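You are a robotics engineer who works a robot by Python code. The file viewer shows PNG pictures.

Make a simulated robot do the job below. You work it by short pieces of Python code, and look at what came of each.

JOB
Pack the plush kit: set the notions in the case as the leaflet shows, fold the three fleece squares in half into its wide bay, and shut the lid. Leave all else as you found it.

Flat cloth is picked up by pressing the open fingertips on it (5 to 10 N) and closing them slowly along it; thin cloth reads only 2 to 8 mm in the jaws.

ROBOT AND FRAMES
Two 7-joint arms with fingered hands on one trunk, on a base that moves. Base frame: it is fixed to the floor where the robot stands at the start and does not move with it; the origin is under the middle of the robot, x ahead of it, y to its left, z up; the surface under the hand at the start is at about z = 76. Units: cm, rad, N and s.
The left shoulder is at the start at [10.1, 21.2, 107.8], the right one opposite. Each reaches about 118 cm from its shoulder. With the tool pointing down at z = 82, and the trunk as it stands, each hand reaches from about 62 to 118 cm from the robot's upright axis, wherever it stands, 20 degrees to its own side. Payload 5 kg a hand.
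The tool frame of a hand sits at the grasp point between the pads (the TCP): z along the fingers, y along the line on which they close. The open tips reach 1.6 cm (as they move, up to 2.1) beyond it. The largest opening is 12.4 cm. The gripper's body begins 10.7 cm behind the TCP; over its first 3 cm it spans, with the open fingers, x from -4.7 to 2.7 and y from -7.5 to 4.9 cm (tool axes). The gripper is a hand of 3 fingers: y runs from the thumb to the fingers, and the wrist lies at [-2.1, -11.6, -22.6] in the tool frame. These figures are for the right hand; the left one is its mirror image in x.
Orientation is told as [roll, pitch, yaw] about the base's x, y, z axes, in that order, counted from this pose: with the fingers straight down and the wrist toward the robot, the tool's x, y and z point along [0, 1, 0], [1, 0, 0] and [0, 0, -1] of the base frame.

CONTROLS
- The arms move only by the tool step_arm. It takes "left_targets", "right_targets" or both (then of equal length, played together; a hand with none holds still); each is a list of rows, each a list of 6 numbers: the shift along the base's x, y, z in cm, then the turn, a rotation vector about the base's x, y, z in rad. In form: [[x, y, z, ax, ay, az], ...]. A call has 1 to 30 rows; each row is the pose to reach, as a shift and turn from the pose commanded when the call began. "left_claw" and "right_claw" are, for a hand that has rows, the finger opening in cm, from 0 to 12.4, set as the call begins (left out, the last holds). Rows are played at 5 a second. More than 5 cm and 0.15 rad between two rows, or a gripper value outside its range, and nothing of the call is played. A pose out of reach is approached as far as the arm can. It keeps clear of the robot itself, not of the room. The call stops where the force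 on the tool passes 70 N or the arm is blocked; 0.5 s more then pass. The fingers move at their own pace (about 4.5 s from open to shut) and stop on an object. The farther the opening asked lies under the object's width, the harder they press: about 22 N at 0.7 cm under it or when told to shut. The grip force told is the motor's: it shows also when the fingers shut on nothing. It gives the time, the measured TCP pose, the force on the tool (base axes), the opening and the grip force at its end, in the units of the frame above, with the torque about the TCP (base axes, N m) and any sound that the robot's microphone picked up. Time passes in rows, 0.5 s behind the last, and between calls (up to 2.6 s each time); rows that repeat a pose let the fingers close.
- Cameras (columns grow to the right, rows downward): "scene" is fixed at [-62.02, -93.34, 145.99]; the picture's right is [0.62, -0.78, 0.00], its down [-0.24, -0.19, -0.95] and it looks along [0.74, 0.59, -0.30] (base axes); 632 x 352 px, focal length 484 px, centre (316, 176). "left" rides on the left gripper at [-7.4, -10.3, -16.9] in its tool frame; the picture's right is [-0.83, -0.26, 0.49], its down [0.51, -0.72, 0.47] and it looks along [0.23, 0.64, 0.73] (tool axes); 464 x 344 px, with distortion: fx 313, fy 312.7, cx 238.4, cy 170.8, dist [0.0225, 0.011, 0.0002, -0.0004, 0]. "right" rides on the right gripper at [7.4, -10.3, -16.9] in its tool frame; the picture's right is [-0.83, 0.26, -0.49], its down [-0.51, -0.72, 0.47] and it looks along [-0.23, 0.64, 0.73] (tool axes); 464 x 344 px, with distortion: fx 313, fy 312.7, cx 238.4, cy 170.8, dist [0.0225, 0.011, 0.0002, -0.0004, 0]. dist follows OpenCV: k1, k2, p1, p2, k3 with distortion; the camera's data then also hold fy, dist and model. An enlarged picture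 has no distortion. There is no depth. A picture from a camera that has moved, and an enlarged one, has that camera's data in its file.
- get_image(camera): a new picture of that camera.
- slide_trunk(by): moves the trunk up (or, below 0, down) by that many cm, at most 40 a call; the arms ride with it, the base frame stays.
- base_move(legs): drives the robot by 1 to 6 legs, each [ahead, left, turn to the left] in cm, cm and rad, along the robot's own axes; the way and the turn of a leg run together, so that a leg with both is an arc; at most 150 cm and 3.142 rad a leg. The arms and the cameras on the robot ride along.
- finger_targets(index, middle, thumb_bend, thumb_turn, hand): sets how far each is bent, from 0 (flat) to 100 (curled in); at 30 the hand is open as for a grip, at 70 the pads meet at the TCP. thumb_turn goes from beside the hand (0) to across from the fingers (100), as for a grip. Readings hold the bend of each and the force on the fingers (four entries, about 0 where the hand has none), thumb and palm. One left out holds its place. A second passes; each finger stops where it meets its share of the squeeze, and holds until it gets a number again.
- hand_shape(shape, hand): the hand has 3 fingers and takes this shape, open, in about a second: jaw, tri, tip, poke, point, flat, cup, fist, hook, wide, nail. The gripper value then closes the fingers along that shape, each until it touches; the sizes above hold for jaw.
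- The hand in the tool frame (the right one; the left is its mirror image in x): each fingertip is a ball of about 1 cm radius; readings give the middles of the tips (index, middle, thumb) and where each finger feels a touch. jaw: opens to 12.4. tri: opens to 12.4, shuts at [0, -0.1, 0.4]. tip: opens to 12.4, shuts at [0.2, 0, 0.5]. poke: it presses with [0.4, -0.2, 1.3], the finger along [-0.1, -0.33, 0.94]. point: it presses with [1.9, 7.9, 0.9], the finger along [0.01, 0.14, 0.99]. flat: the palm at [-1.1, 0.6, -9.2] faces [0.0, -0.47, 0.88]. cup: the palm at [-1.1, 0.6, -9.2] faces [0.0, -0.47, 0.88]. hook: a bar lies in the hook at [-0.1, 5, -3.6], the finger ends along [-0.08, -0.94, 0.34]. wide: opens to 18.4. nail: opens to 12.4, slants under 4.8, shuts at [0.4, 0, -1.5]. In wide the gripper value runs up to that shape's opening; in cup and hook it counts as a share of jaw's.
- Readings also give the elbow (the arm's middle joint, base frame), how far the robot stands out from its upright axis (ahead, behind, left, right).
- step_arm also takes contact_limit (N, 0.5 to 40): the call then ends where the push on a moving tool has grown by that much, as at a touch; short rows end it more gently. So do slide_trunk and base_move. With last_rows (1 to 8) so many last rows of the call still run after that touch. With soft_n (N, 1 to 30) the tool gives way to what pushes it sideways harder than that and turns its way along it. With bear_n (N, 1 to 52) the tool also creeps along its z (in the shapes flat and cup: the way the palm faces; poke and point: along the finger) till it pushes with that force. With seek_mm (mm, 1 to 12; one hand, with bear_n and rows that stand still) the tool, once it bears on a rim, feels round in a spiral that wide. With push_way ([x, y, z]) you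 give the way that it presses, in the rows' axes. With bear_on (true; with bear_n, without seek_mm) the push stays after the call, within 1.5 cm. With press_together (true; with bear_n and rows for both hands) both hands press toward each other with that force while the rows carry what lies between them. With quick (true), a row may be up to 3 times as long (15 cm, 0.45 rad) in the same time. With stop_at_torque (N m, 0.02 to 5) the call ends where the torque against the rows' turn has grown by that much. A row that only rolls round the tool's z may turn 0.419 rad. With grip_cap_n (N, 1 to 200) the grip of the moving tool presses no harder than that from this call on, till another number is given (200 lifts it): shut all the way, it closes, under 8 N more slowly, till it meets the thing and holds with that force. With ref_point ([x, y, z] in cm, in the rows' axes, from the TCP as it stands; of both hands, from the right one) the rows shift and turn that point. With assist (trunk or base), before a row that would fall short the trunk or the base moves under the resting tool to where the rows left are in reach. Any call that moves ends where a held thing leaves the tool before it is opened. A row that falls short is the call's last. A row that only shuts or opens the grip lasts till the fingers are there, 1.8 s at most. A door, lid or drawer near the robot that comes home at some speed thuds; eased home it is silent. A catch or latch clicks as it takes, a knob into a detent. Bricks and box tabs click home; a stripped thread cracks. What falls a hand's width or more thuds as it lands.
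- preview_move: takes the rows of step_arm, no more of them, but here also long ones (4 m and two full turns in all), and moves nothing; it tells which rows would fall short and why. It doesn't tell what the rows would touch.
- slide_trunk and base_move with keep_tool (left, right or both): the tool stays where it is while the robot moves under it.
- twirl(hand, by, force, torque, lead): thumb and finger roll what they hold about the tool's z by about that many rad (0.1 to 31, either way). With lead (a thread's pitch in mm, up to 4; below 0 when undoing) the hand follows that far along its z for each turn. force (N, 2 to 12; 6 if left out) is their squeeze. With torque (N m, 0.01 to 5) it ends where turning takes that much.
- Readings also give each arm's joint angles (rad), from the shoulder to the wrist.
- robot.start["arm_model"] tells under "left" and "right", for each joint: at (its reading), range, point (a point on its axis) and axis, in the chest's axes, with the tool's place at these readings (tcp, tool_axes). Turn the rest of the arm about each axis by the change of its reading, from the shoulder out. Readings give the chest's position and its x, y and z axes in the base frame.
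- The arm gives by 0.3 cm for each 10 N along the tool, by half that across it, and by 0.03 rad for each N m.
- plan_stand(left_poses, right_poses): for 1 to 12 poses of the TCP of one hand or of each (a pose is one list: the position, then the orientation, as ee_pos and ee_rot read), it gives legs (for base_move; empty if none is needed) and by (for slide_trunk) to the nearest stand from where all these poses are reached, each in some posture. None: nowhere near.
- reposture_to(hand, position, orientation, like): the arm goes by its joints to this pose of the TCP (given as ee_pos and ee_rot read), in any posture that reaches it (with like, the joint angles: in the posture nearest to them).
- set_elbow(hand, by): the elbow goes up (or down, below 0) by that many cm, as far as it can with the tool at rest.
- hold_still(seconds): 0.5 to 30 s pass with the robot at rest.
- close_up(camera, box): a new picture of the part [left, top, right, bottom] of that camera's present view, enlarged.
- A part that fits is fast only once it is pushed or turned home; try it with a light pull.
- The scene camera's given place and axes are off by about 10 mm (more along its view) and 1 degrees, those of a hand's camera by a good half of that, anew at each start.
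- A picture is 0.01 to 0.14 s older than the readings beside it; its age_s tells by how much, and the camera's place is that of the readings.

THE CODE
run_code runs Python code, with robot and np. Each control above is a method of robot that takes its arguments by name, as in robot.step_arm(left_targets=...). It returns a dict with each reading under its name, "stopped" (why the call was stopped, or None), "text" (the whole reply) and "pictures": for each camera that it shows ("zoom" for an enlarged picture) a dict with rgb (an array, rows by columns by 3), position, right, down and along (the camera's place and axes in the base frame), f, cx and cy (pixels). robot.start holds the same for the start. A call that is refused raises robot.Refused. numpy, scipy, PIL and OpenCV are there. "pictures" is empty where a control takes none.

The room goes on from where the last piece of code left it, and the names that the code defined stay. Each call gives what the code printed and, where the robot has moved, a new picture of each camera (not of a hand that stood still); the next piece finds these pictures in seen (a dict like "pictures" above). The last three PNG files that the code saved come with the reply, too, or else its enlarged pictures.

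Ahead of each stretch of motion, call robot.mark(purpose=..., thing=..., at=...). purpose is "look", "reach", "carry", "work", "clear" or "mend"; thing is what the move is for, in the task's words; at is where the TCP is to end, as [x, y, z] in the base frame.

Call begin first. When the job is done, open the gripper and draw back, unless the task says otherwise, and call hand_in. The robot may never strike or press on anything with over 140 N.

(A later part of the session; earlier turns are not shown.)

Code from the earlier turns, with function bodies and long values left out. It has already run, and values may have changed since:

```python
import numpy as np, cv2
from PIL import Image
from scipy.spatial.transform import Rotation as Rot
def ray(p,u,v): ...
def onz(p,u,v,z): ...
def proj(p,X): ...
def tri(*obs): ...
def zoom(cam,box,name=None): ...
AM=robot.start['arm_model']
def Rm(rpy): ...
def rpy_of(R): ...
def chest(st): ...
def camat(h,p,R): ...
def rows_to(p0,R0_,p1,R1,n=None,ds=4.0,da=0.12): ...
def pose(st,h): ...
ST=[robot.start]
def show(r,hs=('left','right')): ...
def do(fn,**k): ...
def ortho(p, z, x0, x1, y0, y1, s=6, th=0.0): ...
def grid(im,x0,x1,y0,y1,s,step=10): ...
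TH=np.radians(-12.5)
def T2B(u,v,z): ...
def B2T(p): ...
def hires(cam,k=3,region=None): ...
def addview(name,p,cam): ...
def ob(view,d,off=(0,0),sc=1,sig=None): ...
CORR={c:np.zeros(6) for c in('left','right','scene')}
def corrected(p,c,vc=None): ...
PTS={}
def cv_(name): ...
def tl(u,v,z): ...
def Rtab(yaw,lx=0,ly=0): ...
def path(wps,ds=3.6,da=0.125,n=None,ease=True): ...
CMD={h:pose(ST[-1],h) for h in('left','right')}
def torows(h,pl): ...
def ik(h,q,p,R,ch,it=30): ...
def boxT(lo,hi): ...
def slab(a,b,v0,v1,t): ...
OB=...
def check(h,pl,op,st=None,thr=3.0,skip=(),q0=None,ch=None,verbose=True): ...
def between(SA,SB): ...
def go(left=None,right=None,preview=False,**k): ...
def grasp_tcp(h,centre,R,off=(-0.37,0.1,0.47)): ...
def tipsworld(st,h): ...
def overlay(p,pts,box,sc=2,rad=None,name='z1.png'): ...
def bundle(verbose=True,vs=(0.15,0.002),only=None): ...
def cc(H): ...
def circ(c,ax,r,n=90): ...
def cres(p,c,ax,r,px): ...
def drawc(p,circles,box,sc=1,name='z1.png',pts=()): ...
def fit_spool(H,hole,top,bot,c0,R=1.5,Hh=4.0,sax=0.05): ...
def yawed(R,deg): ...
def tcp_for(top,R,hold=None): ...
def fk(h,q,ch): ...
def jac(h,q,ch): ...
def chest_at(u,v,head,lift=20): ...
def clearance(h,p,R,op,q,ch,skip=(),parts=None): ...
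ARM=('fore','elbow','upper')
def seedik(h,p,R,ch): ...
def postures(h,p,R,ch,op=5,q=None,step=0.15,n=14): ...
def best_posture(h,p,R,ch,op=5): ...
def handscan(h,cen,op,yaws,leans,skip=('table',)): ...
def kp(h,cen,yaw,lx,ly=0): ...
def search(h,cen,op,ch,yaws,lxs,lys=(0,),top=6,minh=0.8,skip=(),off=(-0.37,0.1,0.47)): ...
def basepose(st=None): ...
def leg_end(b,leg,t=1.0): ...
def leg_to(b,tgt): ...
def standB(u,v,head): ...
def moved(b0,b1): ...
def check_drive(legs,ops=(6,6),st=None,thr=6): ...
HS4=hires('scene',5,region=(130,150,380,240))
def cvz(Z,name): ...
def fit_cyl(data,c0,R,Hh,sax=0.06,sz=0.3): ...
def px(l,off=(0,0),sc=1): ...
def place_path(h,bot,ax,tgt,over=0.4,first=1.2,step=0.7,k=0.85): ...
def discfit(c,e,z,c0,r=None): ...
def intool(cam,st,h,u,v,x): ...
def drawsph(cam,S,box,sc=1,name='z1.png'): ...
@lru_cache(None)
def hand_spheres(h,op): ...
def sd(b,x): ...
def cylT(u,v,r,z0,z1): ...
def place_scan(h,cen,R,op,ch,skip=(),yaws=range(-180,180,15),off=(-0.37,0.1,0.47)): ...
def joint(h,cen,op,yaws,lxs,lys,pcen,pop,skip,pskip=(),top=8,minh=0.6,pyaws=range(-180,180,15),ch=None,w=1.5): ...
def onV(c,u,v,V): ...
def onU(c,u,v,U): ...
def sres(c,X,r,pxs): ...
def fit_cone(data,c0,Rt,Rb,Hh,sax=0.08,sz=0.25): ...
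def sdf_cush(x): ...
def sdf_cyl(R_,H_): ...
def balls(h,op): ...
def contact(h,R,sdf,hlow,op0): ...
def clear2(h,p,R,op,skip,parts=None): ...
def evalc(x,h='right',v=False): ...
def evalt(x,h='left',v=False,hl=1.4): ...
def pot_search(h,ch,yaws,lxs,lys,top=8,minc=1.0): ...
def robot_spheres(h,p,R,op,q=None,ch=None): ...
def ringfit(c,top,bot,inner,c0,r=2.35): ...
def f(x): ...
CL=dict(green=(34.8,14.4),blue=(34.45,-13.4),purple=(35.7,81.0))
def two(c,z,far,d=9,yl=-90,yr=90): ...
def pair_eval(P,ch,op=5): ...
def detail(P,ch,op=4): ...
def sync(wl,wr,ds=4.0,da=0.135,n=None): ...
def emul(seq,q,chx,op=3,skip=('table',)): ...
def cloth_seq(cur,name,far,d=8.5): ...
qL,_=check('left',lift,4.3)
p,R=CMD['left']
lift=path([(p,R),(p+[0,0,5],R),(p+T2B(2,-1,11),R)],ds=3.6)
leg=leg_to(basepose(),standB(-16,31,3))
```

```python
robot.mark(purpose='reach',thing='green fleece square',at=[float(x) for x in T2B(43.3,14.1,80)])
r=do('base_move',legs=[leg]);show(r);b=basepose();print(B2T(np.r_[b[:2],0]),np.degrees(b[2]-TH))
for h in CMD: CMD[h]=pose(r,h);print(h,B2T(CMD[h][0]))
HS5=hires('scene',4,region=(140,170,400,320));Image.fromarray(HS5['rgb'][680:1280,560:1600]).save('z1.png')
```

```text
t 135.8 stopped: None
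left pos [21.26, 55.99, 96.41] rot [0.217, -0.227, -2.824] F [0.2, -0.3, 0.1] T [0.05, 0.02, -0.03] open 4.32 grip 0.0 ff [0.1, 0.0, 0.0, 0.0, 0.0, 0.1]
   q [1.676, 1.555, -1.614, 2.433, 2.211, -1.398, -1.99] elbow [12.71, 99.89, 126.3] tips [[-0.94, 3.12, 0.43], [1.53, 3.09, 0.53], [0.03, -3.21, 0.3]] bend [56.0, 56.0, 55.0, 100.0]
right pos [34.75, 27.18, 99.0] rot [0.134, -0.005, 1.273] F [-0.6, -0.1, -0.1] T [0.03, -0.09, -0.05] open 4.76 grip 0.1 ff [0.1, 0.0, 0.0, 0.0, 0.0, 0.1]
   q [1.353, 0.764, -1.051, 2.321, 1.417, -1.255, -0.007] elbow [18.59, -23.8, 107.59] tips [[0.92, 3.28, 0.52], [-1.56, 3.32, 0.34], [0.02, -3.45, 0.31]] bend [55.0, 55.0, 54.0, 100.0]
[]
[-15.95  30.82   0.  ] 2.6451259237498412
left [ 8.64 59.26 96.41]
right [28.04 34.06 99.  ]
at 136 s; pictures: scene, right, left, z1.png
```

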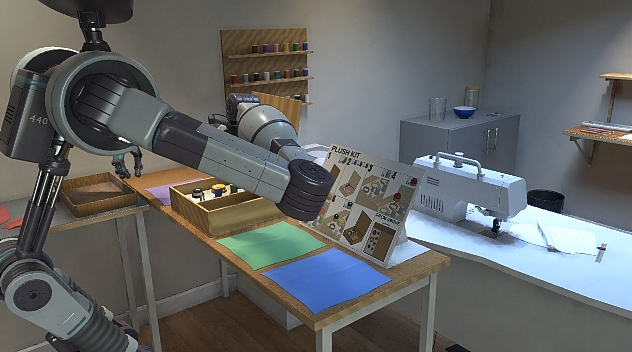

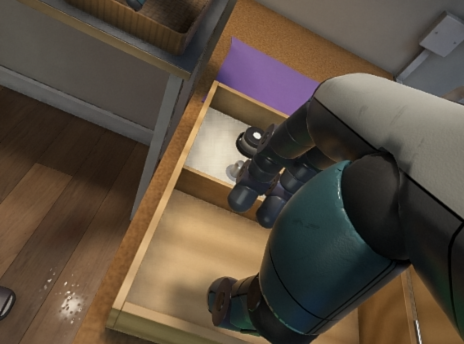

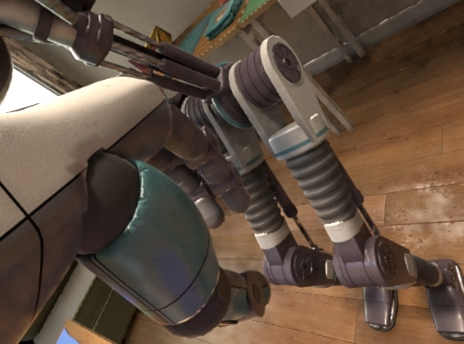

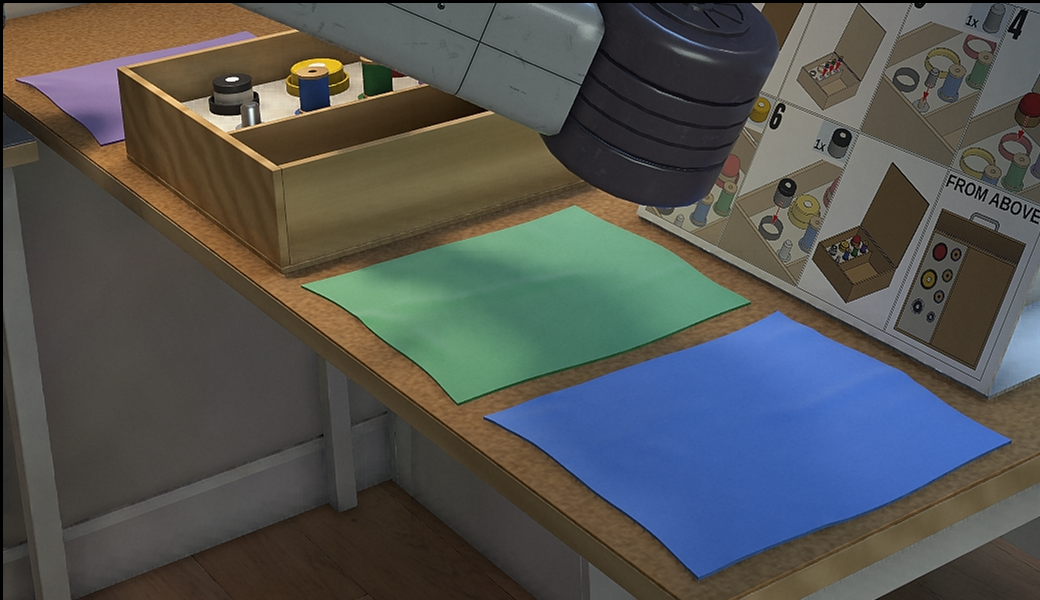

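```python
a=tri((cv_('L1'),728+500,178),(cv_('R8'),407+60,507+180),(cv_('L2'),570+620,291));print('bay floor corner',B2T(a[0]),a[1])
cs=cc(HS5)
for n,pts_ in dict(green=[(302,286),(457,403),(751,301),(577,206)],blue=[(484,417),(700,577),(1011,440),(777,311)]).items():
    Q=np.array([B2T(onz(cs,u+560,v+680,78.3)) for u,v in pts_]);print(n,Q[:,:2].round(2).tolist(),Q.mean(0))
print([B2T(PTS[k]) for k in('gFL','gBR','gBL','bBL','pBR','pFR')])
Bx=(15,56,-32,34);im=grid(ortho(cs,78.3,*Bx,s=14,th=TH),*Bx,14,5);Image.fromarray(im).save('z1.png')
Bx=(15,56,60,100);im=np.hstack([grid(ortho(c_,78.3,*Bx,s=11,th=TH),*Bx,11,5) for c_ in(cv_('L2'),corrected(seen['right'],CORR['right']),cc(HS4))]);Image.fromarray(im).save('z2.png')
```

```text
bay floor corner [53.51 31.11 79.08] [0.07 0.02 0.06]
green [[22.26, 27.36], [21.52, 2.65], [47.76, 1.49], [48.42, 26.07]] [34.99 14.39 78.3 ]
blue [[21.9, -0.3], [21.28, -25.21], [47.28, -26.33], [48.14, -1.18]] [ 34.65 -13.25  78.3 ]
[array([22.34, 27.51, 78.21]), array([47.7 ,  1.63, 78.24]), array([48.42, 26.4 , 78.23]), array([48.08, -1.34, 78.33]), array([48.74, 68.  , 78.2 ]), array([22.56, 69.16, 78.22])]
at 136 s; pictures: z1.png, z2.png
```

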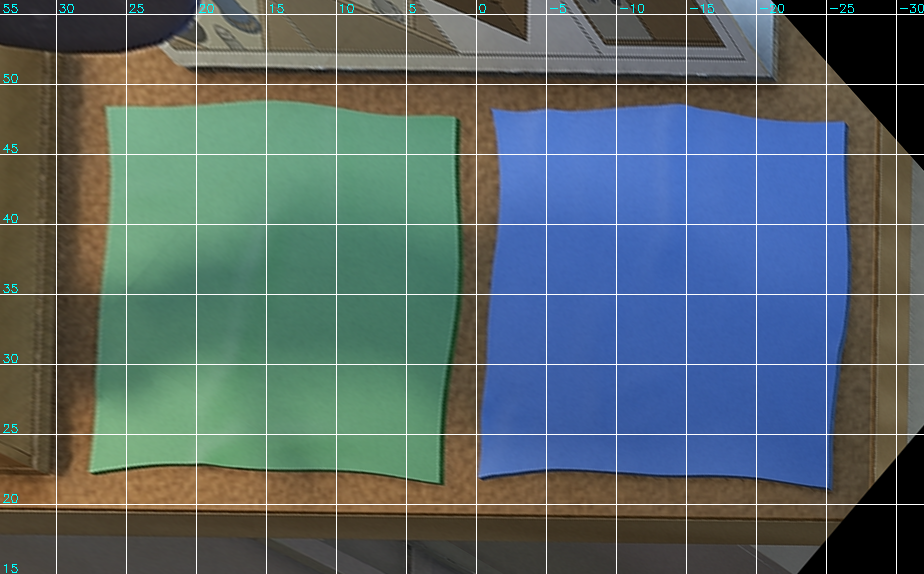

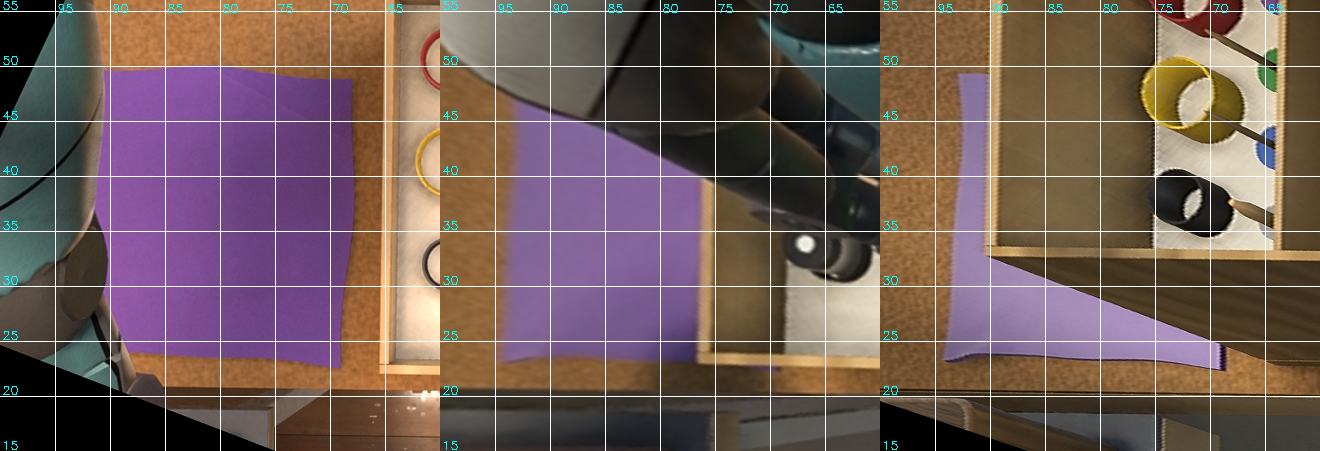

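```python
OB['floor']=boxT((23,31,78),(53.5,48.6,78.9));OB['table']=boxT((19.5,-29,75),(70,116,78.06))
CLP=dict(green=((27.1,14.8),(44.1,13.8)),blue=((26.8,-13.1),(43.8,-14.05)),purple=((28.2,81.35),(45.2,80.4)))
RL=Rtab(-93);RR=Rtab(87)
def pinch_pts(name,z): 
    a,b=CLP[name];return T2B(a[0]-0.37,a[1],z),T2B(b[0]-0.37,b[1],z)
a,b=pinch_pts('green',81.0)
pll,plr=sync([CMD['left'],(T2B(17,42,97),Rtab(-125,-5,-6)),(T2B(25,20,93),Rtab(-98)),(a+[0,0,4],RL),(a,RL)],[CMD['right'],(T2B(39,19,96),Rtab(87,-3)),(b+[0,0,8],RR),(b,RR)],ds=4.2)
ch=chest(ST[-1]);q=emul([('reach',(pll,plr))],{h:np.array(ST[-1][h+'_joint angles']) for h in('left','right')},ch,6);print(q)
go(left=pll,right=plr,preview=True)
```

```text
reach:  l err0.00 j4:0.04 (6.2, 'wallR', 'tip') elb[ 30.  70. 111.] | r err0.00 j4:0.20 (4.8, 'leaf', 'tip') elb[ 13. -28. 108.] | (7.0, 'body', 'cam', 12)
{'left': array([ 1.63,  0.4 , -1.78,  2.05,  1.08, -0.78,  0.06]), 'right': array([ 1.12,  1.  , -1.01,  1.89,  1.57, -1.04, -0.84])}
['every row is in reach']
at 136 s; pictures: scene
```

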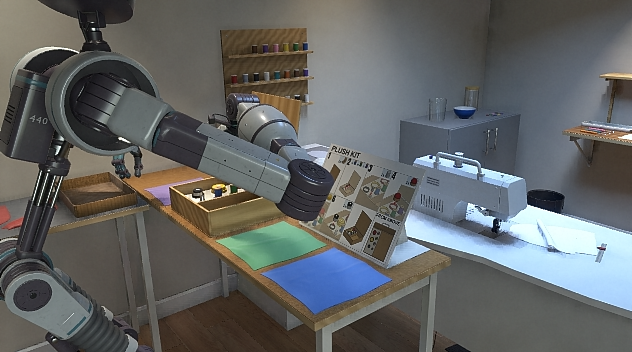

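```python
a,b=pinch_pts('green',80.6)
pll,plr=sync([CMD['left'],(T2B(17,42,97),Rtab(-125,-5,-6)),(T2B(25,20,93),Rtab(-98)),(a+[0,0,4],RL),(a,RL)],[CMD['right'],(T2B(39,19,96),Rtab(87,-3)),(b+[0,0,8],RR),(b,RR)],ds=4.2)
r=go(left=pll,right=plr,left_claw=6.0,right_claw=6.0)
```

```text
left T [26.77 14.82 80.63] err [0.04 0.02 0.03] rot err [0.01 0.11 0.02]
right T [43.78 13.84 80.57] err [ 0.05  0.04 -0.03] rot err [-0.23  0.01 -0.07]
t 139.2 stopped: None
left pos [29.34, 8.68, 80.63] rot [-0.002, 0.0, -1.841] F [-0.1, -0.1, 0.1] T [0.02, -0.01, -0.01] open 5.86 grip 0.1 ff [0.0, 0.0, 0.1, 0.0, 0.0, 0.0]
   q [1.606, 0.405, -1.765, 2.046, 1.075, -0.794, 0.049] elbow [44.61, 61.8, 110.51] tips [[-0.91, 3.88, 0.46], [1.54, 3.85, 0.46], [0.02, -4.07, 0.41]] bend [51.0, 51.0, 51.0, 100.0]
right pos [45.74, 4.04, 80.57] rot [0.0, 0.004, 1.299] F [-0.2, -0.1, 0.0] T [0.01, -0.03, -0.02] open 5.88 grip 0.0 ff [0.0, 0.0, 0.1, 0.0, 0.0, 0.0]
   q [1.112, 1.0, -1.002, 1.881, 1.566, -1.044, -0.843] elbow [6.51, -29.69, 107.39] tips [[0.9, 3.93, 0.44], [-1.58, 3.93, 0.48], [-0.03, -4.12, 0.27]] bend [51.0, 51.0, 53.0, 100.0]
["left joints allow a turn about the tool's z of: [1.92, -1.745]", "right joints allow a turn about the tool's z of: [1.222, -2.793]"]
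at 139 s; pictures: scene, right, left
```

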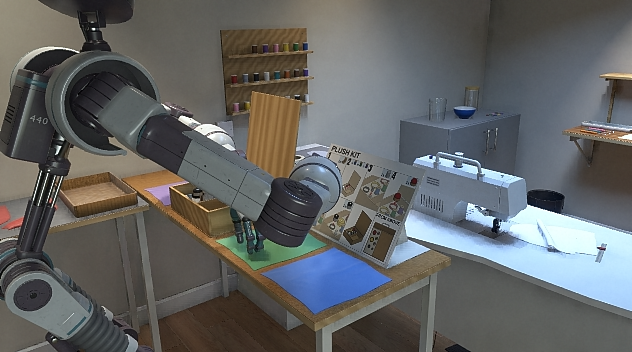

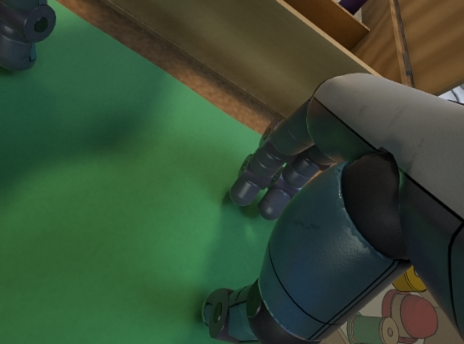

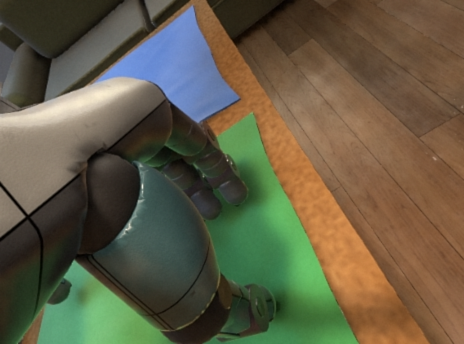

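```python
cl=corrected(seen['left'],CORR['left']);cr=corrected(seen['right'],CORR['right'])
print('left cam: FR corner',B2T(onz(cl,252,112,78.35)),'front edge',B2T(onz(cl,320,268,78.35)),' right cam: left edge',B2T(onz(cr,262,134,78.35)),B2T(onz(cr,120,42,78.35)))
robot.mark(purpose='work',thing='green fleece square',at=[float(x) for x in b])
r=go(left=[CMD['left']]*4,right=[CMD['right']]*4,bear_n=7)
```

```text
left cam: FR corner [21.65  2.54 78.35] front edge [22.92 18.2  78.35]  right cam: left edge [44.47 26.52 78.35] [29.88 27.29 78.35]
left T [26.72 14.86 79.8 ] err [-0.01  0.06 -0.8 ] rot err [-0.29  0.01  0.02]
right T [43.78 13.89 79.66] err [ 0.05  0.09 -0.94] rot err [-0.01 -0.11 -0.13]
t 140.6 stopped: None
left pos [29.3, 8.73, 79.8] rot [0.0, -0.005, -1.841] F [-0.8, 0.2, 6.5] T [-0.08, -0.01, -0.04] open 5.96 grip 0.1 ff [0.0, 0.0, 0.0, 0.0, 0.0, 0.0]
   q [1.593, 0.407, -1.768, 2.037, 1.065, -0.782, 0.04] elbow [44.3, 61.9, 110.0] tips [[-0.91, 3.88, 0.46], [1.54, 3.85, 0.46], [-0.02, -4.06, 0.34]] bend [51.0, 51.0, 51.0, 100.0]
right pos [45.75, 4.08, 79.66] rot [-0.002, 0.0, 1.298] F [-0.3, -0.8, 3.1] T [0.14, -0.05, -0.01] open 6.04 grip 0.2 ff [0.0, 0.0, 0.1, 0.0, 0.1, 0.1]
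   q [1.101, 0.993, -1.004, 1.869, 1.562, -1.031, -0.857] elbow [6.5, -29.5, 107.01] tips [[0.9, 3.93, 0.44], [-1.58, 3.93, 0.48], [-0.03, -4.12, 0.27]] bend [51.0, 51.0, 50.0, 100.0]
["left joints allow a turn about the tool's z of: [1.92, -1.745]", "right joints allow a turn about the tool's z of: [1.222, -2.793]"]
at 141 s; pictures: scene, right, left
```

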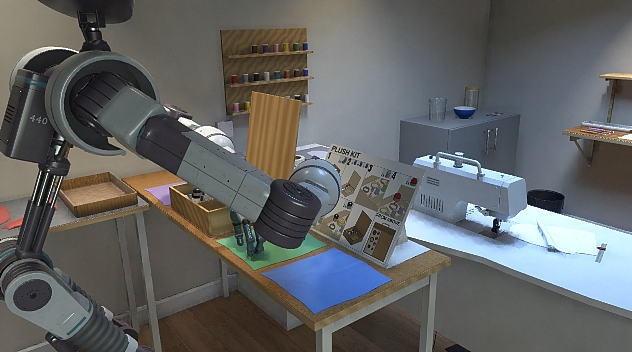

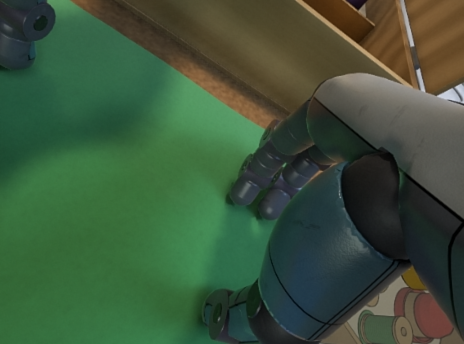

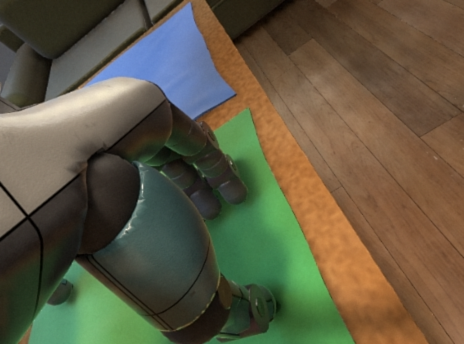

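```python
RL2=Rtab(-93,0,-0.6);RR2=Rtab(87,0,-1.5)
r=go(left=[(CMD['left'][0],RL2)]*3,right=[(CMD['right'][0],RR2)]*3,bear_n=8)
```

```text
left T [26.68 14.87 79.78] err [-0.03  0.   -0.02] rot err [ 0.19 -0.13 -0.21]
right T [43.78 13.86 79.67] err [-0.01 -0.02  0.01] rot err [-0.53  0.03 -0.19]
t 141.7 stopped: None
left pos [29.27, 8.74, 79.78] rot [0.002, -0.007, -1.845] F [0.1, 1.8, 9.5] T [0.01, -0.02, -0.01] open 6.0 grip 0.1 ff [0.0, 0.0, 0.0, 0.0, 0.0, 0.0]
   q [1.592, 0.405, -1.77, 2.035, 1.066, -0.78, 0.035] elbow [44.3, 61.89, 109.89] tips [[-0.8, 4.0, 0.55], [1.69, 3.95, 0.61], [-0.02, -4.06, 0.34]] bend [51.0, 51.0, 50.0, 100.0]
right pos [45.74, 4.06, 79.67] rot [0.0, -0.017, 1.297] F [0.3, -0.4, 9.3] T [-0.35, 0.04, -0.02] open 6.02 grip 0.1 ff [0.1, 0.1, 0.0, 0.0, 0.3, 0.0]
   q [1.093, 0.997, -0.997, 1.864, 1.581, -1.023, -0.874] elbow [6.19, -29.5, 106.93] tips [[0.89, 4.03, 0.42], [-1.43, 4.11, 0.54], [-0.11, -4.14, 0.37]] bend [51.0, 50.0, 51.0, 100.0]
["left joints allow a turn about the tool's z of: [3.316, -1.745]", "right joints allow a turn about the tool's z of: [1.396, -2.618]"]
at 142 s; pictures: scene
```

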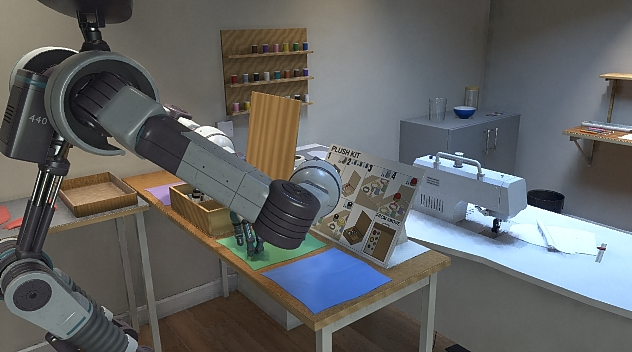

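```python
p,R=CMD['right'];R=R@Rot.from_euler('x',np.radians(0.45)).as_matrix()
r=go(left=[CMD['left']]*14,right=[(p,R)]*14,left_claw=0,right_claw=0,bear_n=8,grip_cap_n=20)
ZS=zoom('scene',[200,195,340,285],'z1.png')
```

```text
left T [26.88 14.76 79.76] err [ 0.2  -0.11 -0.02] rot err [-0.11  0.06  0.17]
right T [43.72 14.03 79.46] err [-0.06  0.16 -0.21] rot err [0.81 0.24 0.  ]
t 145.1 stopped: None
left pos [29.44, 8.59, 79.76] rot [0.001, -0.009, -1.842] F [2.9, -1.8, 10.5] T [-0.02, 0.06, 0.03] open 0.48 grip 20.7 ff [0.0, 0.1, 0.0, 0.0, 0.1, 0.1]
   q [1.59, 0.405, -1.768, 2.032, 1.066, -0.778, 0.033] elbow [44.3, 61.89, 109.89] tips [[-0.91, 0.54, 0.42], [1.59, 0.64, 0.25], [-0.1, -1.16, 0.09]] bend [71.0, 71.0, 67.0, 100.0]
right pos [45.72, 4.23, 79.46] rot [0.005, -0.023, 1.297] F [-2.6, 1.6, 10.7] T [-0.01, -0.02, -0.04] open 0.54 grip 20.3 ff [0.1, 0.0, 0.0, 0.0, 0.1, 0.1]
   q [1.087, 0.993, -0.995, 1.859, 1.587, -1.021, -0.88] elbow [6.22, -29.4, 106.7] tips [[0.82, 0.44, 0.28], [-1.52, -0.01, 0.3], [0.23, -1.41, 0.08]] bend [72.0, 72.0, 63.0, 100.0]
["left joints allow a turn about the tool's z of: [3.316, -1.745]", "right joints allow a turn about the tool's z of: [1.396, -2.618]"]
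at 145 s; pictures: scene, right, left, z1.png
```

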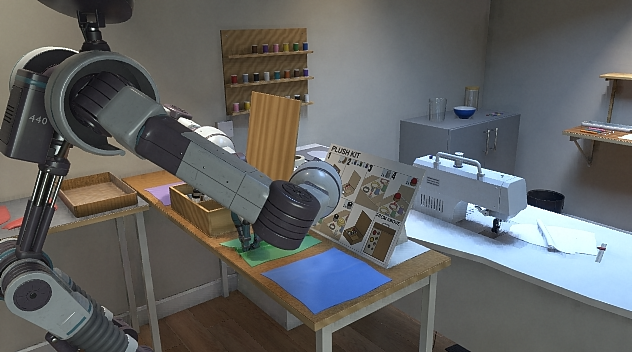

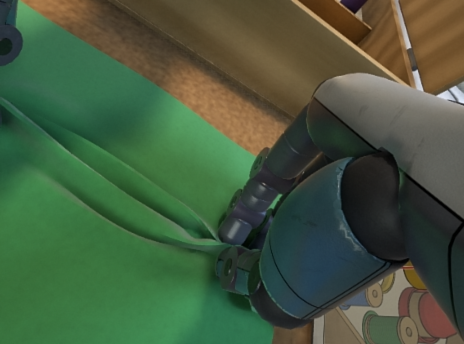

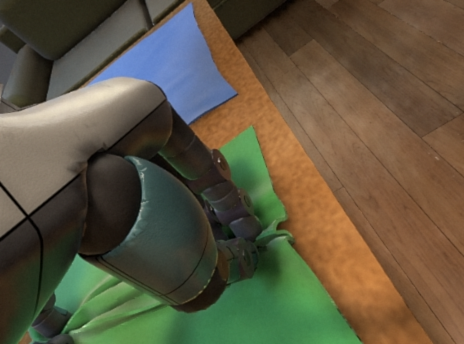

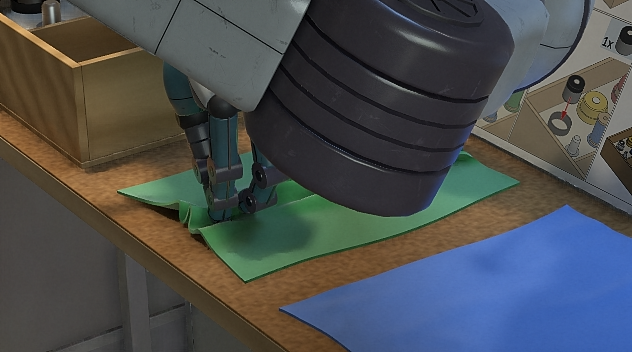

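```python
pa,pb=CMD['left'][0],CMD['right'][0]
RLc=Rtab(-91);RRc=Rtab(89)
la=pa+T2B(1.2,1.5,15.5);lb=pb+T2B(1.0,2.0,15.8)
pll,plr=sync([CMD['left'],(pa+[0,0,5],RL),(la,RLc)],[CMD['right'],(pb+[0,0,5.2],RR),(lb,RRc)],ds=2.2)
robot.mark(purpose='carry',thing='green fleece square',at=[float(x) for x in T2B(46.7,41.5,83)])
r=go(left=pll,right=plr)
ZS=zoom('scene',[200,170,340,285],'z1.png')
```

```text
left T [27.94 16.37 94.77] err [-0.14  0.11 -0.49] rot err [ 0.23  0.11 -0.09]
right T [44.71 15.9  94.9 ] err [-0.01 -0.12 -0.36] rot err [ 0.    0.   -0.01]
t 147.5 stopped: None
left pos [30.82, 9.93, 94.77] rot [-0.002, 0.004, -1.808] F [0.0, -0.1, -0.1] T [0.01, 0.0, -0.01] open 0.0 grip 19.6 ff [0.0, 0.0, 0.1, 0.0, 0.0, 0.1]
   q [1.775, 0.45, -1.62, 2.175, 1.274, -0.925, 0.113] elbow [46.6, 63.49, 118.52] tips [[-0.78, 0.21, 0.47], [1.49, 0.55, 0.39], [0.22, -0.8, 0.16]] bend [70.0, 71.0, 69.0, 100.0]
right pos [47.09, 5.85, 94.9] rot [0.0, 0.0, 1.335] F [-0.1, -0.2, -0.3] T [0.06, -0.02, -0.01] open 0.22 grip 20.4 ff [0.0, 0.0, 0.0, 0.0, 0.1, 0.0]
   q [1.283, 0.993, -0.922, 1.972, 1.658, -1.234, -0.709] elbow [9.9, -30.09, 111.2] tips [[0.8, 0.46, 0.4], [-1.52, -0.01, 0.3], [0.11, -1.47, 0.21]] bend [71.0, 72.0, 65.0, 100.0]
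["left joints allow a turn about the tool's z of: [1.92, -2.443]", "right joints allow a turn about the tool's z of: [1.222, -2.793]"]
at 148 s; pictures: scene, right, left, z1.png
```

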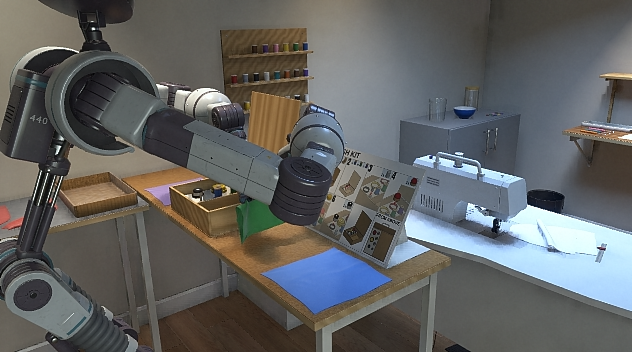

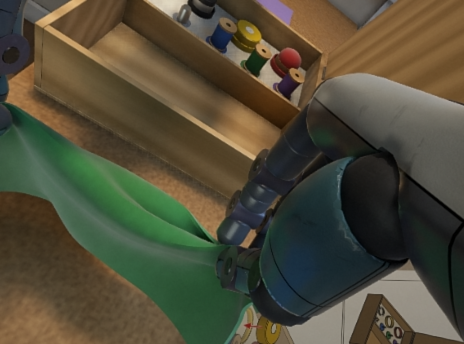

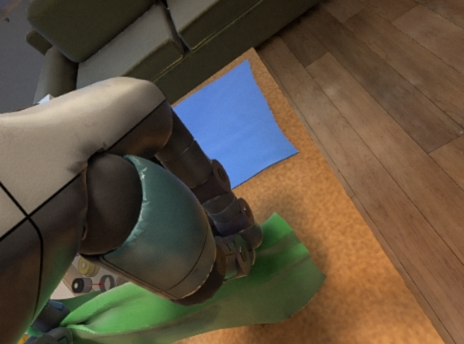

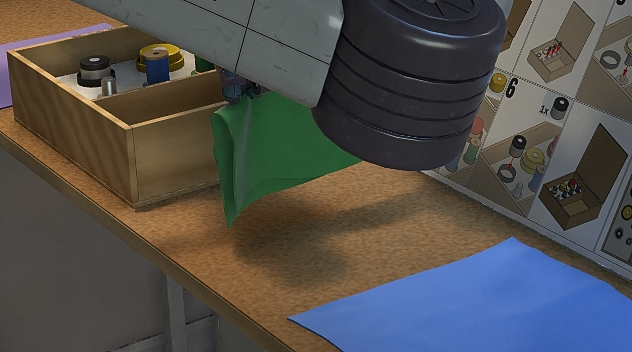

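```python
ZS=zoom('scene',[228,190,298,250],'z1.png');cz=cc(dict(ZS,cam='scene'))
Za=zoom('left',[20,180,350,344],'z2.png');Zb=zoom('right',[0,70,300,344],'z3.png')
```

```text
at 149 s; pictures: z1.png, z2.png, z3.png
```

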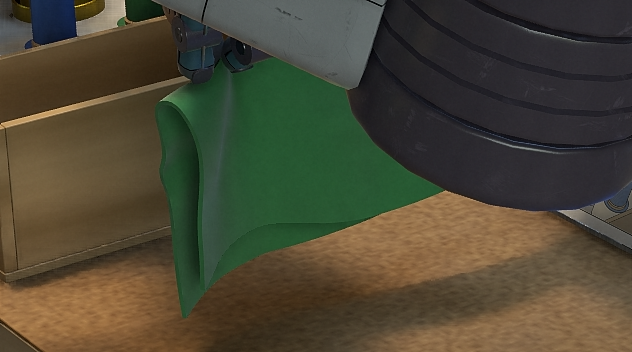

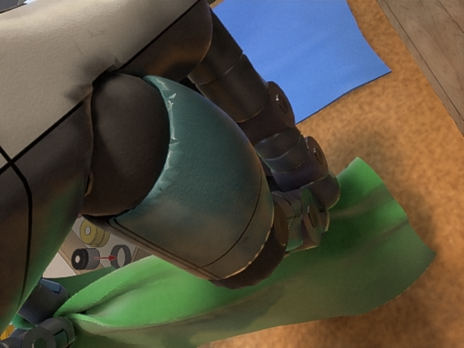

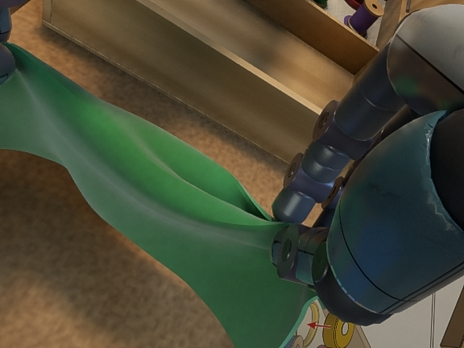

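```python
for n,(u,v) in dict(crest=(162,100),c1=(185,320),c2=(203,290),mid1=(300,243),mid2=(270,225),e=(440,190),tip=(210,75)).items(): print(n,onV(cz,u,v,16.3))
cl=cc(dict(Za,cam='left'));cr=cc(dict(Zb,cam='right'))
print('crest end',B2T(tri((cz,162,100),(cl,358,158))[0]),'corner',*[ (B2T(x[0]),x[1]) for x in [tri((cz,185,320),(cl,436,250))]])
print('far end (right cam)',[B2T(onz(cr,315,297,z)) for z in(93,92)],[B2T(onz(cr,225,345,z)) for z in(82,84)],[B2T(onz(cr,70,165,z)) for z in(82,84)])
```

```text
crest [24.98 16.3  92.62]
c1 [25.37 16.3  80.14]
c2 [26.56 16.3  81.5 ]
mid1 [32.64 16.3  82.38]
mid2 [30.85 16.3  83.95]
e [41.86 16.3  82.84]
tip [27.86 16.3  93.25]
crest end [24.72 15.22 93.17] corner (array([25.56, 16.58, 79.99]), array([0.04, 0.04]))
far end (right cam) [array([47.31, 13.33, 93.  ]), array([47.84, 13.71, 92.  ])] [array([47.13, 11.84, 82.  ]), array([46.47, 11.47, 84.  ])] [array([32.06, 18.64, 82.  ]), array([32.41, 17.81, 84.  ])]
at 149 s; pictures: none, as the robot has not moved
```

```python
RLb=Rtab(-90);RRb=Rtab(90)
def both(vz,ul,ur,ds=3.6):
    return sync([CMD['left']]+[(T2B(ul,v,z),RLb) for v,z in vz],[CMD['right']]+[(T2B(ur,v,z),RRb) for v,z in vz],ds=ds)
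UL,UR=30.0,47.0
pll,plr=both([(22,101.5),(30,103),(33.4,101),(33.4,95.5)],UL,UR,ds=3.0)
q0={h:np.array(ST[-1][h+'_joint angles']) for h in('left','right')}
lay=[(34.2,92),(38,87.6),(43.3,82.6)]
l2=sync([pll[-1]]+[(T2B(UL,v,z),RLb) for v,z in lay],[plr[-1]]+[(T2B(UR,v,z),RRb) for v,z in lay],ds=1.8)
emul([('carry',(pll,plr)),('lay',l2)],dict(q0),ch,0.5,skip=('table','floor'));go(left=pll+l2[0],right=plr+l2[1],preview=True)
r=go(left=pll,right=plr)
```

```text
carry:  l err0.00 j4:0.21 (6.8, 'wallR', 'tip') elb[ 21.  88. 120.] | r err0.00 j4:0.55 (6.0, 'lid', 'tip') elb[ 27. -15. 108.] | (7.1, 'body', 'cam', 0)
lay:  l err0.00 j4:0.23 (1.5, 'div', 'tip') elb[ 12.  93. 117.] | r err0.00 j4:0.64 (0.5, 'div', 'fing') elb[ 27.  -7. 101.] | (7.3, 'body', 'cam', 10)
['every row is in reach']
left T [29.94 33.51 95.01] err [-0.06  0.11 -0.49] rot err [ 0.17 -0.11 -0.12]
right T [47.05 33.31 95.09] err [ 0.05 -0.09 -0.41] rot err [-0.29 -0.4   0.02]
t 151.2 stopped: None
left pos [36.48, 26.24, 95.01] rot [0.002, 0.003, -1.791] F [-0.1, -0.4, 0.1] T [0.08, -0.04, 0.01] open 0.0 grip 20.4 ff [0.0, 0.1, 0.1, 0.0, 0.0, 0.0]
   q [1.763, 0.855, -1.587, 2.286, 1.482, -0.899, -0.237] elbow [39.1, 81.2, 120.31] tips [[-0.78, 0.21, 0.47], [1.49, 0.55, 0.39], [0.22, -0.8, 0.16]] bend [70.0, 71.0, 69.0, 100.0]
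right pos [53.15, 22.34, 95.09] rot [-0.007, 0.005, 1.353] F [-0.5, -0.2, -0.1] T [0.05, -0.06, -0.02] open 0.22 grip 20.3 ff [0.0, 0.1, 0.0, 0.1, 0.0, 0.0]
   q [1.41, 0.661, -1.051, 1.885, 1.464, -1.25, -0.478] elbow [22.8, -20.6, 107.79] tips [[0.8, 0.46, 0.4], [-1.52, -0.01, 0.3], [0.11, -1.47, 0.21]] bend [71.0, 72.0, 65.0, 100.0]
["left joints allow a turn about the tool's z of: [1.92, -1.047]", "right joints allow a turn about the tool's z of: [1.222, -2.793]"]
at 151 s; pictures: scene, right, left
```

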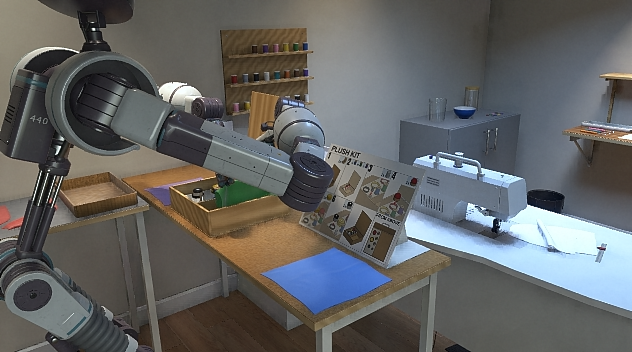

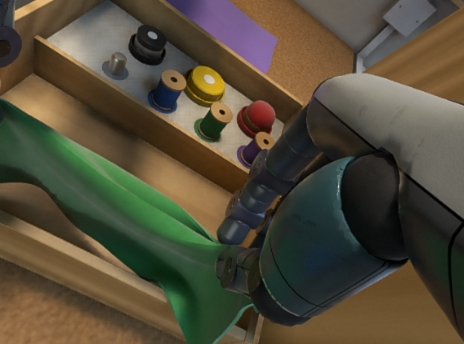

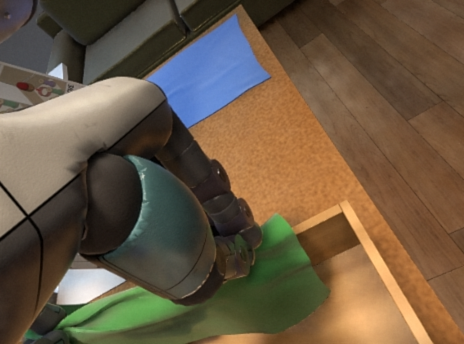

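```python
Zb=zoom('right',[110,220,280,344],'z1.png');ZS=zoom('scene',[200,170,310,240],'z2.png');Za=zoom('left',[20,180,350,344],'z3.png')
```

```text
at 152 s; pictures: z1.png, z2.png, z3.png
```

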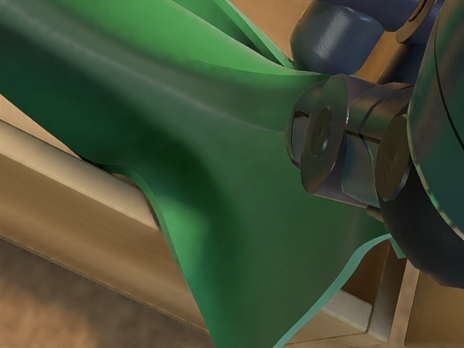

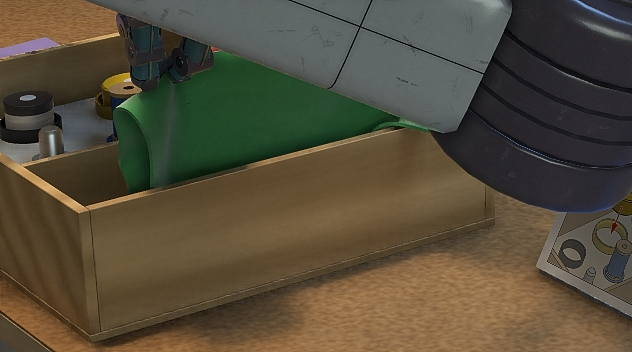

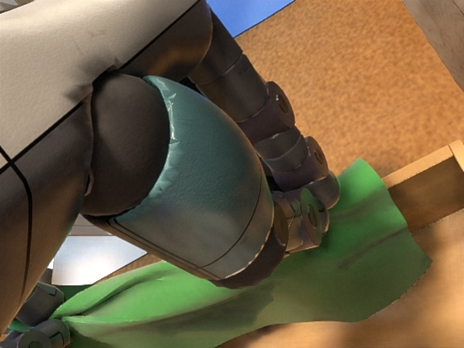

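```python
robot.mark(purpose='mend',thing='green fleece square',at=[float(x) for x in T2B(UR,34,94.5)])
pll,plr=both([(38,96.5),(43.5,97),(41,95.8),(34,94.7)],UL,UR,ds=2.2)
r=go(left=pll,right=plr)
```

```text
left T [29.9  34.16 94.16] err [-0.1   0.16 -0.54] rot err [ 0.52  0.23 -0.12]
right T [47.09 33.91 94.3 ] err [ 0.09 -0.09 -0.4 ] rot err [-0.23 -0.4   0.02]
t 155.0 stopped: None
left pos [36.59, 26.88, 94.16] rot [-0.004, 0.009, -1.791] F [0.4, -0.1, -0.4] T [-0.02, 0.03, -0.02] open 0.0 grip 19.8 ff [0.0, 0.0, 0.0, 0.0, 0.0, 0.0]
   q [1.752, 0.866, -1.597, 2.281, 1.482, -0.895, -0.257] elbow [38.72, 81.6, 120.1] tips [[-0.78, 0.21, 0.47], [1.49, 0.55, 0.39], [0.22, -0.8, 0.16]] bend [70.0, 71.0, 69.0, 100.0]
right pos [53.31, 22.91, 94.3] rot [-0.007, 0.004, 1.353] F [-0.6, -0.3, -0.3] T [0.1, -0.06, -0.04] open 0.22 grip 20.3 ff [0.0, 0.0, 0.0, 0.0, 0.0, 0.0]
   q [1.4, 0.649, -1.058, 1.876, 1.45, -1.241, -0.48] elbow [22.9, -20.12, 107.4] tips [[0.8, 0.46, 0.4], [-1.52, -0.01, 0.3], [0.11, -1.47, 0.21]] bend [71.0, 72.0, 65.0, 100.0]
["left joints allow a turn about the tool's z of: [1.92, -1.047]", "right joints allow a turn about the tool's z of: [1.222, -2.793]"]
at 155 s; pictures: scene, right, left
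```

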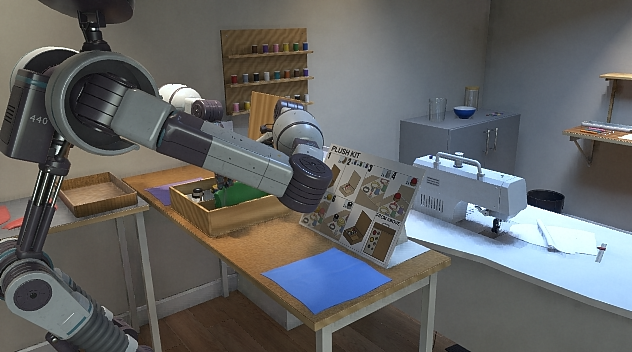

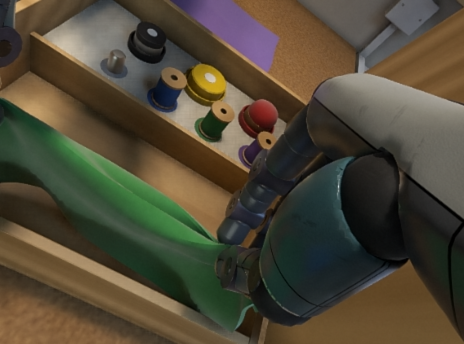

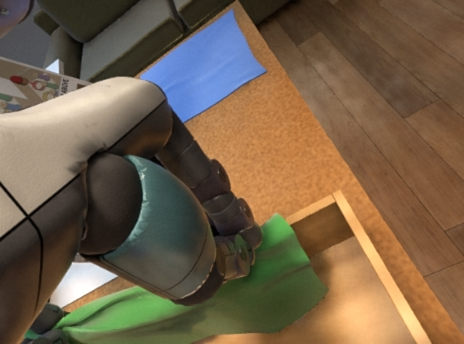

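```python
def resync():
    for h in CMD: CMD[h]=pose(ST[-1],h)
resync()
pll,plr=both([(35,91.6),(38.3,87.6),(43.0,82.6)],UL,UR,ds=1.6)
robot.mark(purpose='work',thing='green fleece square',at=[float(x) for x in T2B(UR,43,82.6)])
r=go(left=pll,right=plr)
```

```text
left T [30.03 42.95 82.6 ] err [ 0.03 -0.05  0.  ] rot err [-0.52 -0.29 -0.  ]
right T [46.98 42.96 82.63] err [-0.02 -0.04  0.03] rot err [0.11 0.   0.48]
t 158.1 stopped: None
left pos [38.61, 35.43, 82.6] rot [0.005, -0.009, -1.789] F [0.0, -0.3, 0.0] T [0.05, -0.01, -0.01] open 0.0 grip 20.1 ff [0.1, 0.0, 0.1, 0.0, 0.1, 0.0]
   q [1.585, 1.028, -1.676, 2.187, 1.485, -0.75, -0.586] elbow [32.3, 87.79, 116.78] tips [[-0.78, 0.21, 0.47], [1.49, 0.55, 0.39], [0.22, -0.8, 0.16]] bend [70.0, 71.0, 69.0, 100.0]
right pos [55.16, 31.77, 82.63] rot [0.0, -0.002, 1.361] F [-0.3, -0.3, -0.2] T [0.07, -0.06, -0.02] open 0.22 grip 20.6 ff [0.0, 0.1, 0.1, 0.1, 0.1, 0.1]
   q [1.311, 0.473, -1.162, 1.709, 1.292, -1.119, -0.508] elbow [25.21, -12.79, 101.49] tips [[0.8, 0.46, 0.4], [-1.52, -0.01, 0.3], [0.11, -1.47, 0.21]] bend [71.0, 72.0, 65.0, 100.0]
["left joints allow a turn about the tool's z of: [1.92, -2.094]", "right joints allow a turn about the tool's z of: [1.222, -2.793]"]
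at 158 s; pictures: scene, right, left
```

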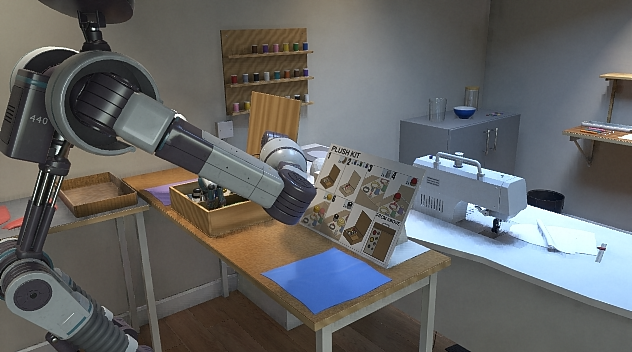

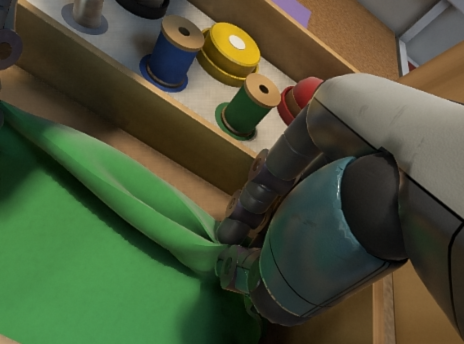

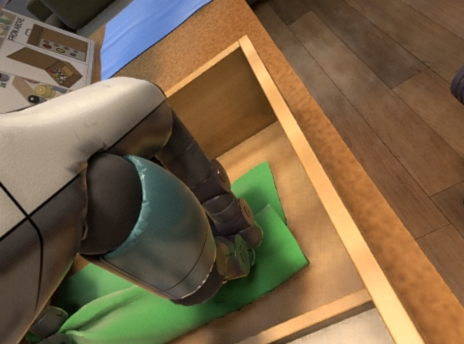

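```python
cl=corrected(seen['left'],CORR['left']);cr=corrected(seen['right'],CORR['right'])
for n,(u,v,z) in dict(c1=(267,163,79.2),c2=(268,205,79.6),c2b=(286,226,79.2),fold=(308,265,80.5),wall=(278,120,78.9)).items(): print(n,B2T(onz(cl,u,v,z)))
Za=zoom('left',[200,130,340,310],'z1.png');Zb=zoom('right',[0,90,290,344],'z2.png')
```

```text
c1 [26.5 35.7 79.2]
c2 [27.73 39.75 79.6 ]
c2b [27.17 41.87 79.2 ]
fold [26.58 45.68 80.5 ]
wall [23.92 31.65 78.9 ]
at 158 s; pictures: z1.png, z2.png
```

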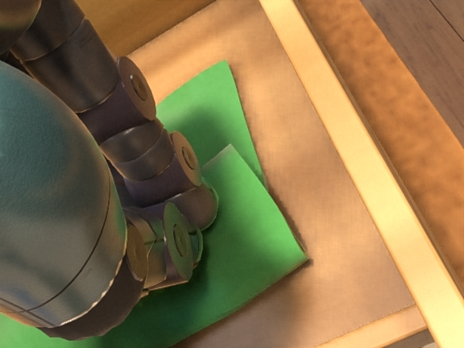

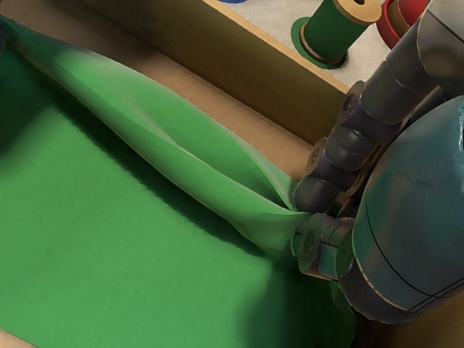

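```python
eL=(T2B(UL,45.6,83.9),RLb);eR=(T2B(UR,44.9,83.7),Rtab(90,0,-13))
for op in(0.3,2.0): print(clear2('left',*eL,op,('floor','table')),clear2('right',*eR,op,('floor','table')))
pll,plr=sync([CMD['left'],(T2B(UL,44.0,84.2),RLb),eL],[CMD['right'],(T2B(UR,43.6,84.0),Rtab(90,0,-8)),eR],ds=1.0,da=0.08)
emul([('x',(pll,plr))],{h:np.array(ST[-1][h+'_joint angles']) for h in('left','right')},ch,0.3,skip=('table','floor'))
r=go(left=pll,right=plr)
Za=zoom('left',[200,130,340,310],'z1.png')
```

```text
(0.2, 'div', 'tip') (0.3, 'div', 'tip')
(-0.4, 'div', 'tip') (0.1, 'div', 'tip')
x:  l err0.00 j4:0.31 (0.2, 'div', 'tip') elb[ 11.  94. 118.] | r err0.00 j4:0.79 (0.3, 'div', 'tip') elb[25. -8. 99.] | (7.5, 'body', 'cam', 0)
left T [30.02 45.57 83.95] err [ 0.02 -0.03  0.05] rot err [-0.17  0.   -0.  ]
right T [46.97 44.81 83.66] err [-0.03 -0.09 -0.04] rot err [-0.28  0.28  0.43]
t 160.2 stopped: None
left pos [39.17, 37.99, 83.95] rot [0.0, -0.003, -1.789] F [-0.1, 0.0, 0.0] T [0.0, -0.04, 0.01] open 0.0 grip 19.4 ff [0.0, 0.0, 0.0, 0.1, 0.1, 0.0]
   q [1.613, 1.086, -1.674, 2.197, 1.559, -0.77, -0.653] elbow [30.71, 89.6, 118.29] tips [[-0.78, 0.21, 0.47], [1.49, 0.55, 0.39], [0.22, -0.8, 0.16]] bend [70.0, 71.0, 69.0, 100.0]
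right pos [55.56, 33.58, 83.66] rot [0.005, -0.222, 1.359] F [-0.6, -0.3, -0.2] T [0.06, -0.08, -0.06] open 0.22 grip 20.2 ff [0.0, 0.0, 0.0, 0.0, 0.0, 0.0]
   q [1.222, 0.492, -1.073, 1.709, 1.415, -0.979, -0.648] elbow [22.5, -13.3, 98.9] tips [[0.8, 0.46, 0.4], [-1.52, -0.01, 0.3], [0.11, -1.47, 0.21]] bend [71.0, 72.0, 65.0, 100.0]
["left joints allow a turn about the tool's z of: [3.491, -2.793]", "right joints allow a turn about the tool's z of: [2.269, -2.793]"]
at 160 s; pictures: scene, right, left, z1.png
```

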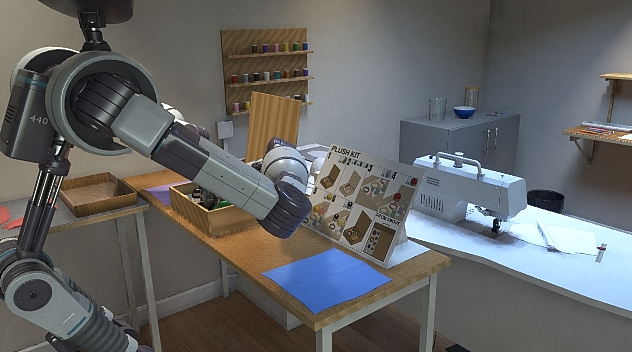

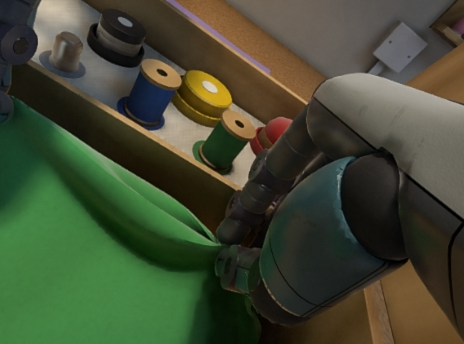

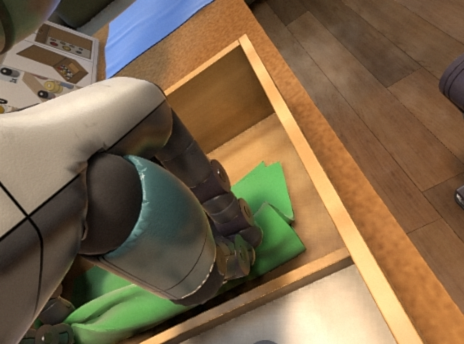

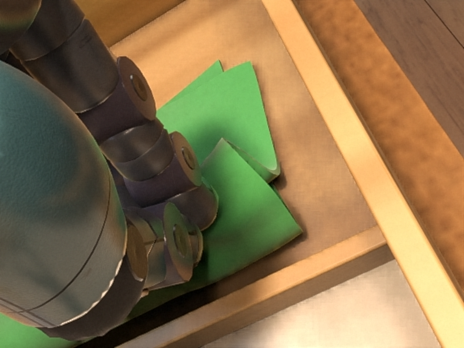

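```python
cl=cc(dict(Za,cam='left'))
for n,(u,v,zs) in dict(c1=(220,62,(79.1,)),c2=(248,62,(79.4,)),bend=(278,175,(79.4,80)),crest=(222,140,(81,82,83)),bulge=(302,232,(79.3,80.5,82)),floor_div=(330,262,(78.9,))).items(): print(n,[B2T(onz(cl,u,v,z)) for z in zs])
Zb=zoom('right',[0,70,290,344],'z2.png');Zc=zoom('left',[20,250,250,344],'z3.png');ZS=zoom('scene',[190,170,270,225],'z1.png')
```

```text
c1 [array([26.98, 36.79, 79.1 ])]
c2 [array([25.73, 37.93, 79.4 ])]
bend [array([26.65, 43.74, 79.4 ]), array([26.54, 44.07, 80.  ])]
crest [array([27.84, 42.02, 81.  ]), array([27.58, 42.7 , 82.  ]), array([27.32, 43.38, 83.  ])]
bulge [array([26.74, 46.26, 79.3 ]), array([26.52, 46.78, 80.5 ]), array([26.23, 47.42, 82.  ])]
floor_div [array([26.34, 47.58, 78.9 ])]
at 160 s; pictures: z2.png, z3.png, z1.png
```

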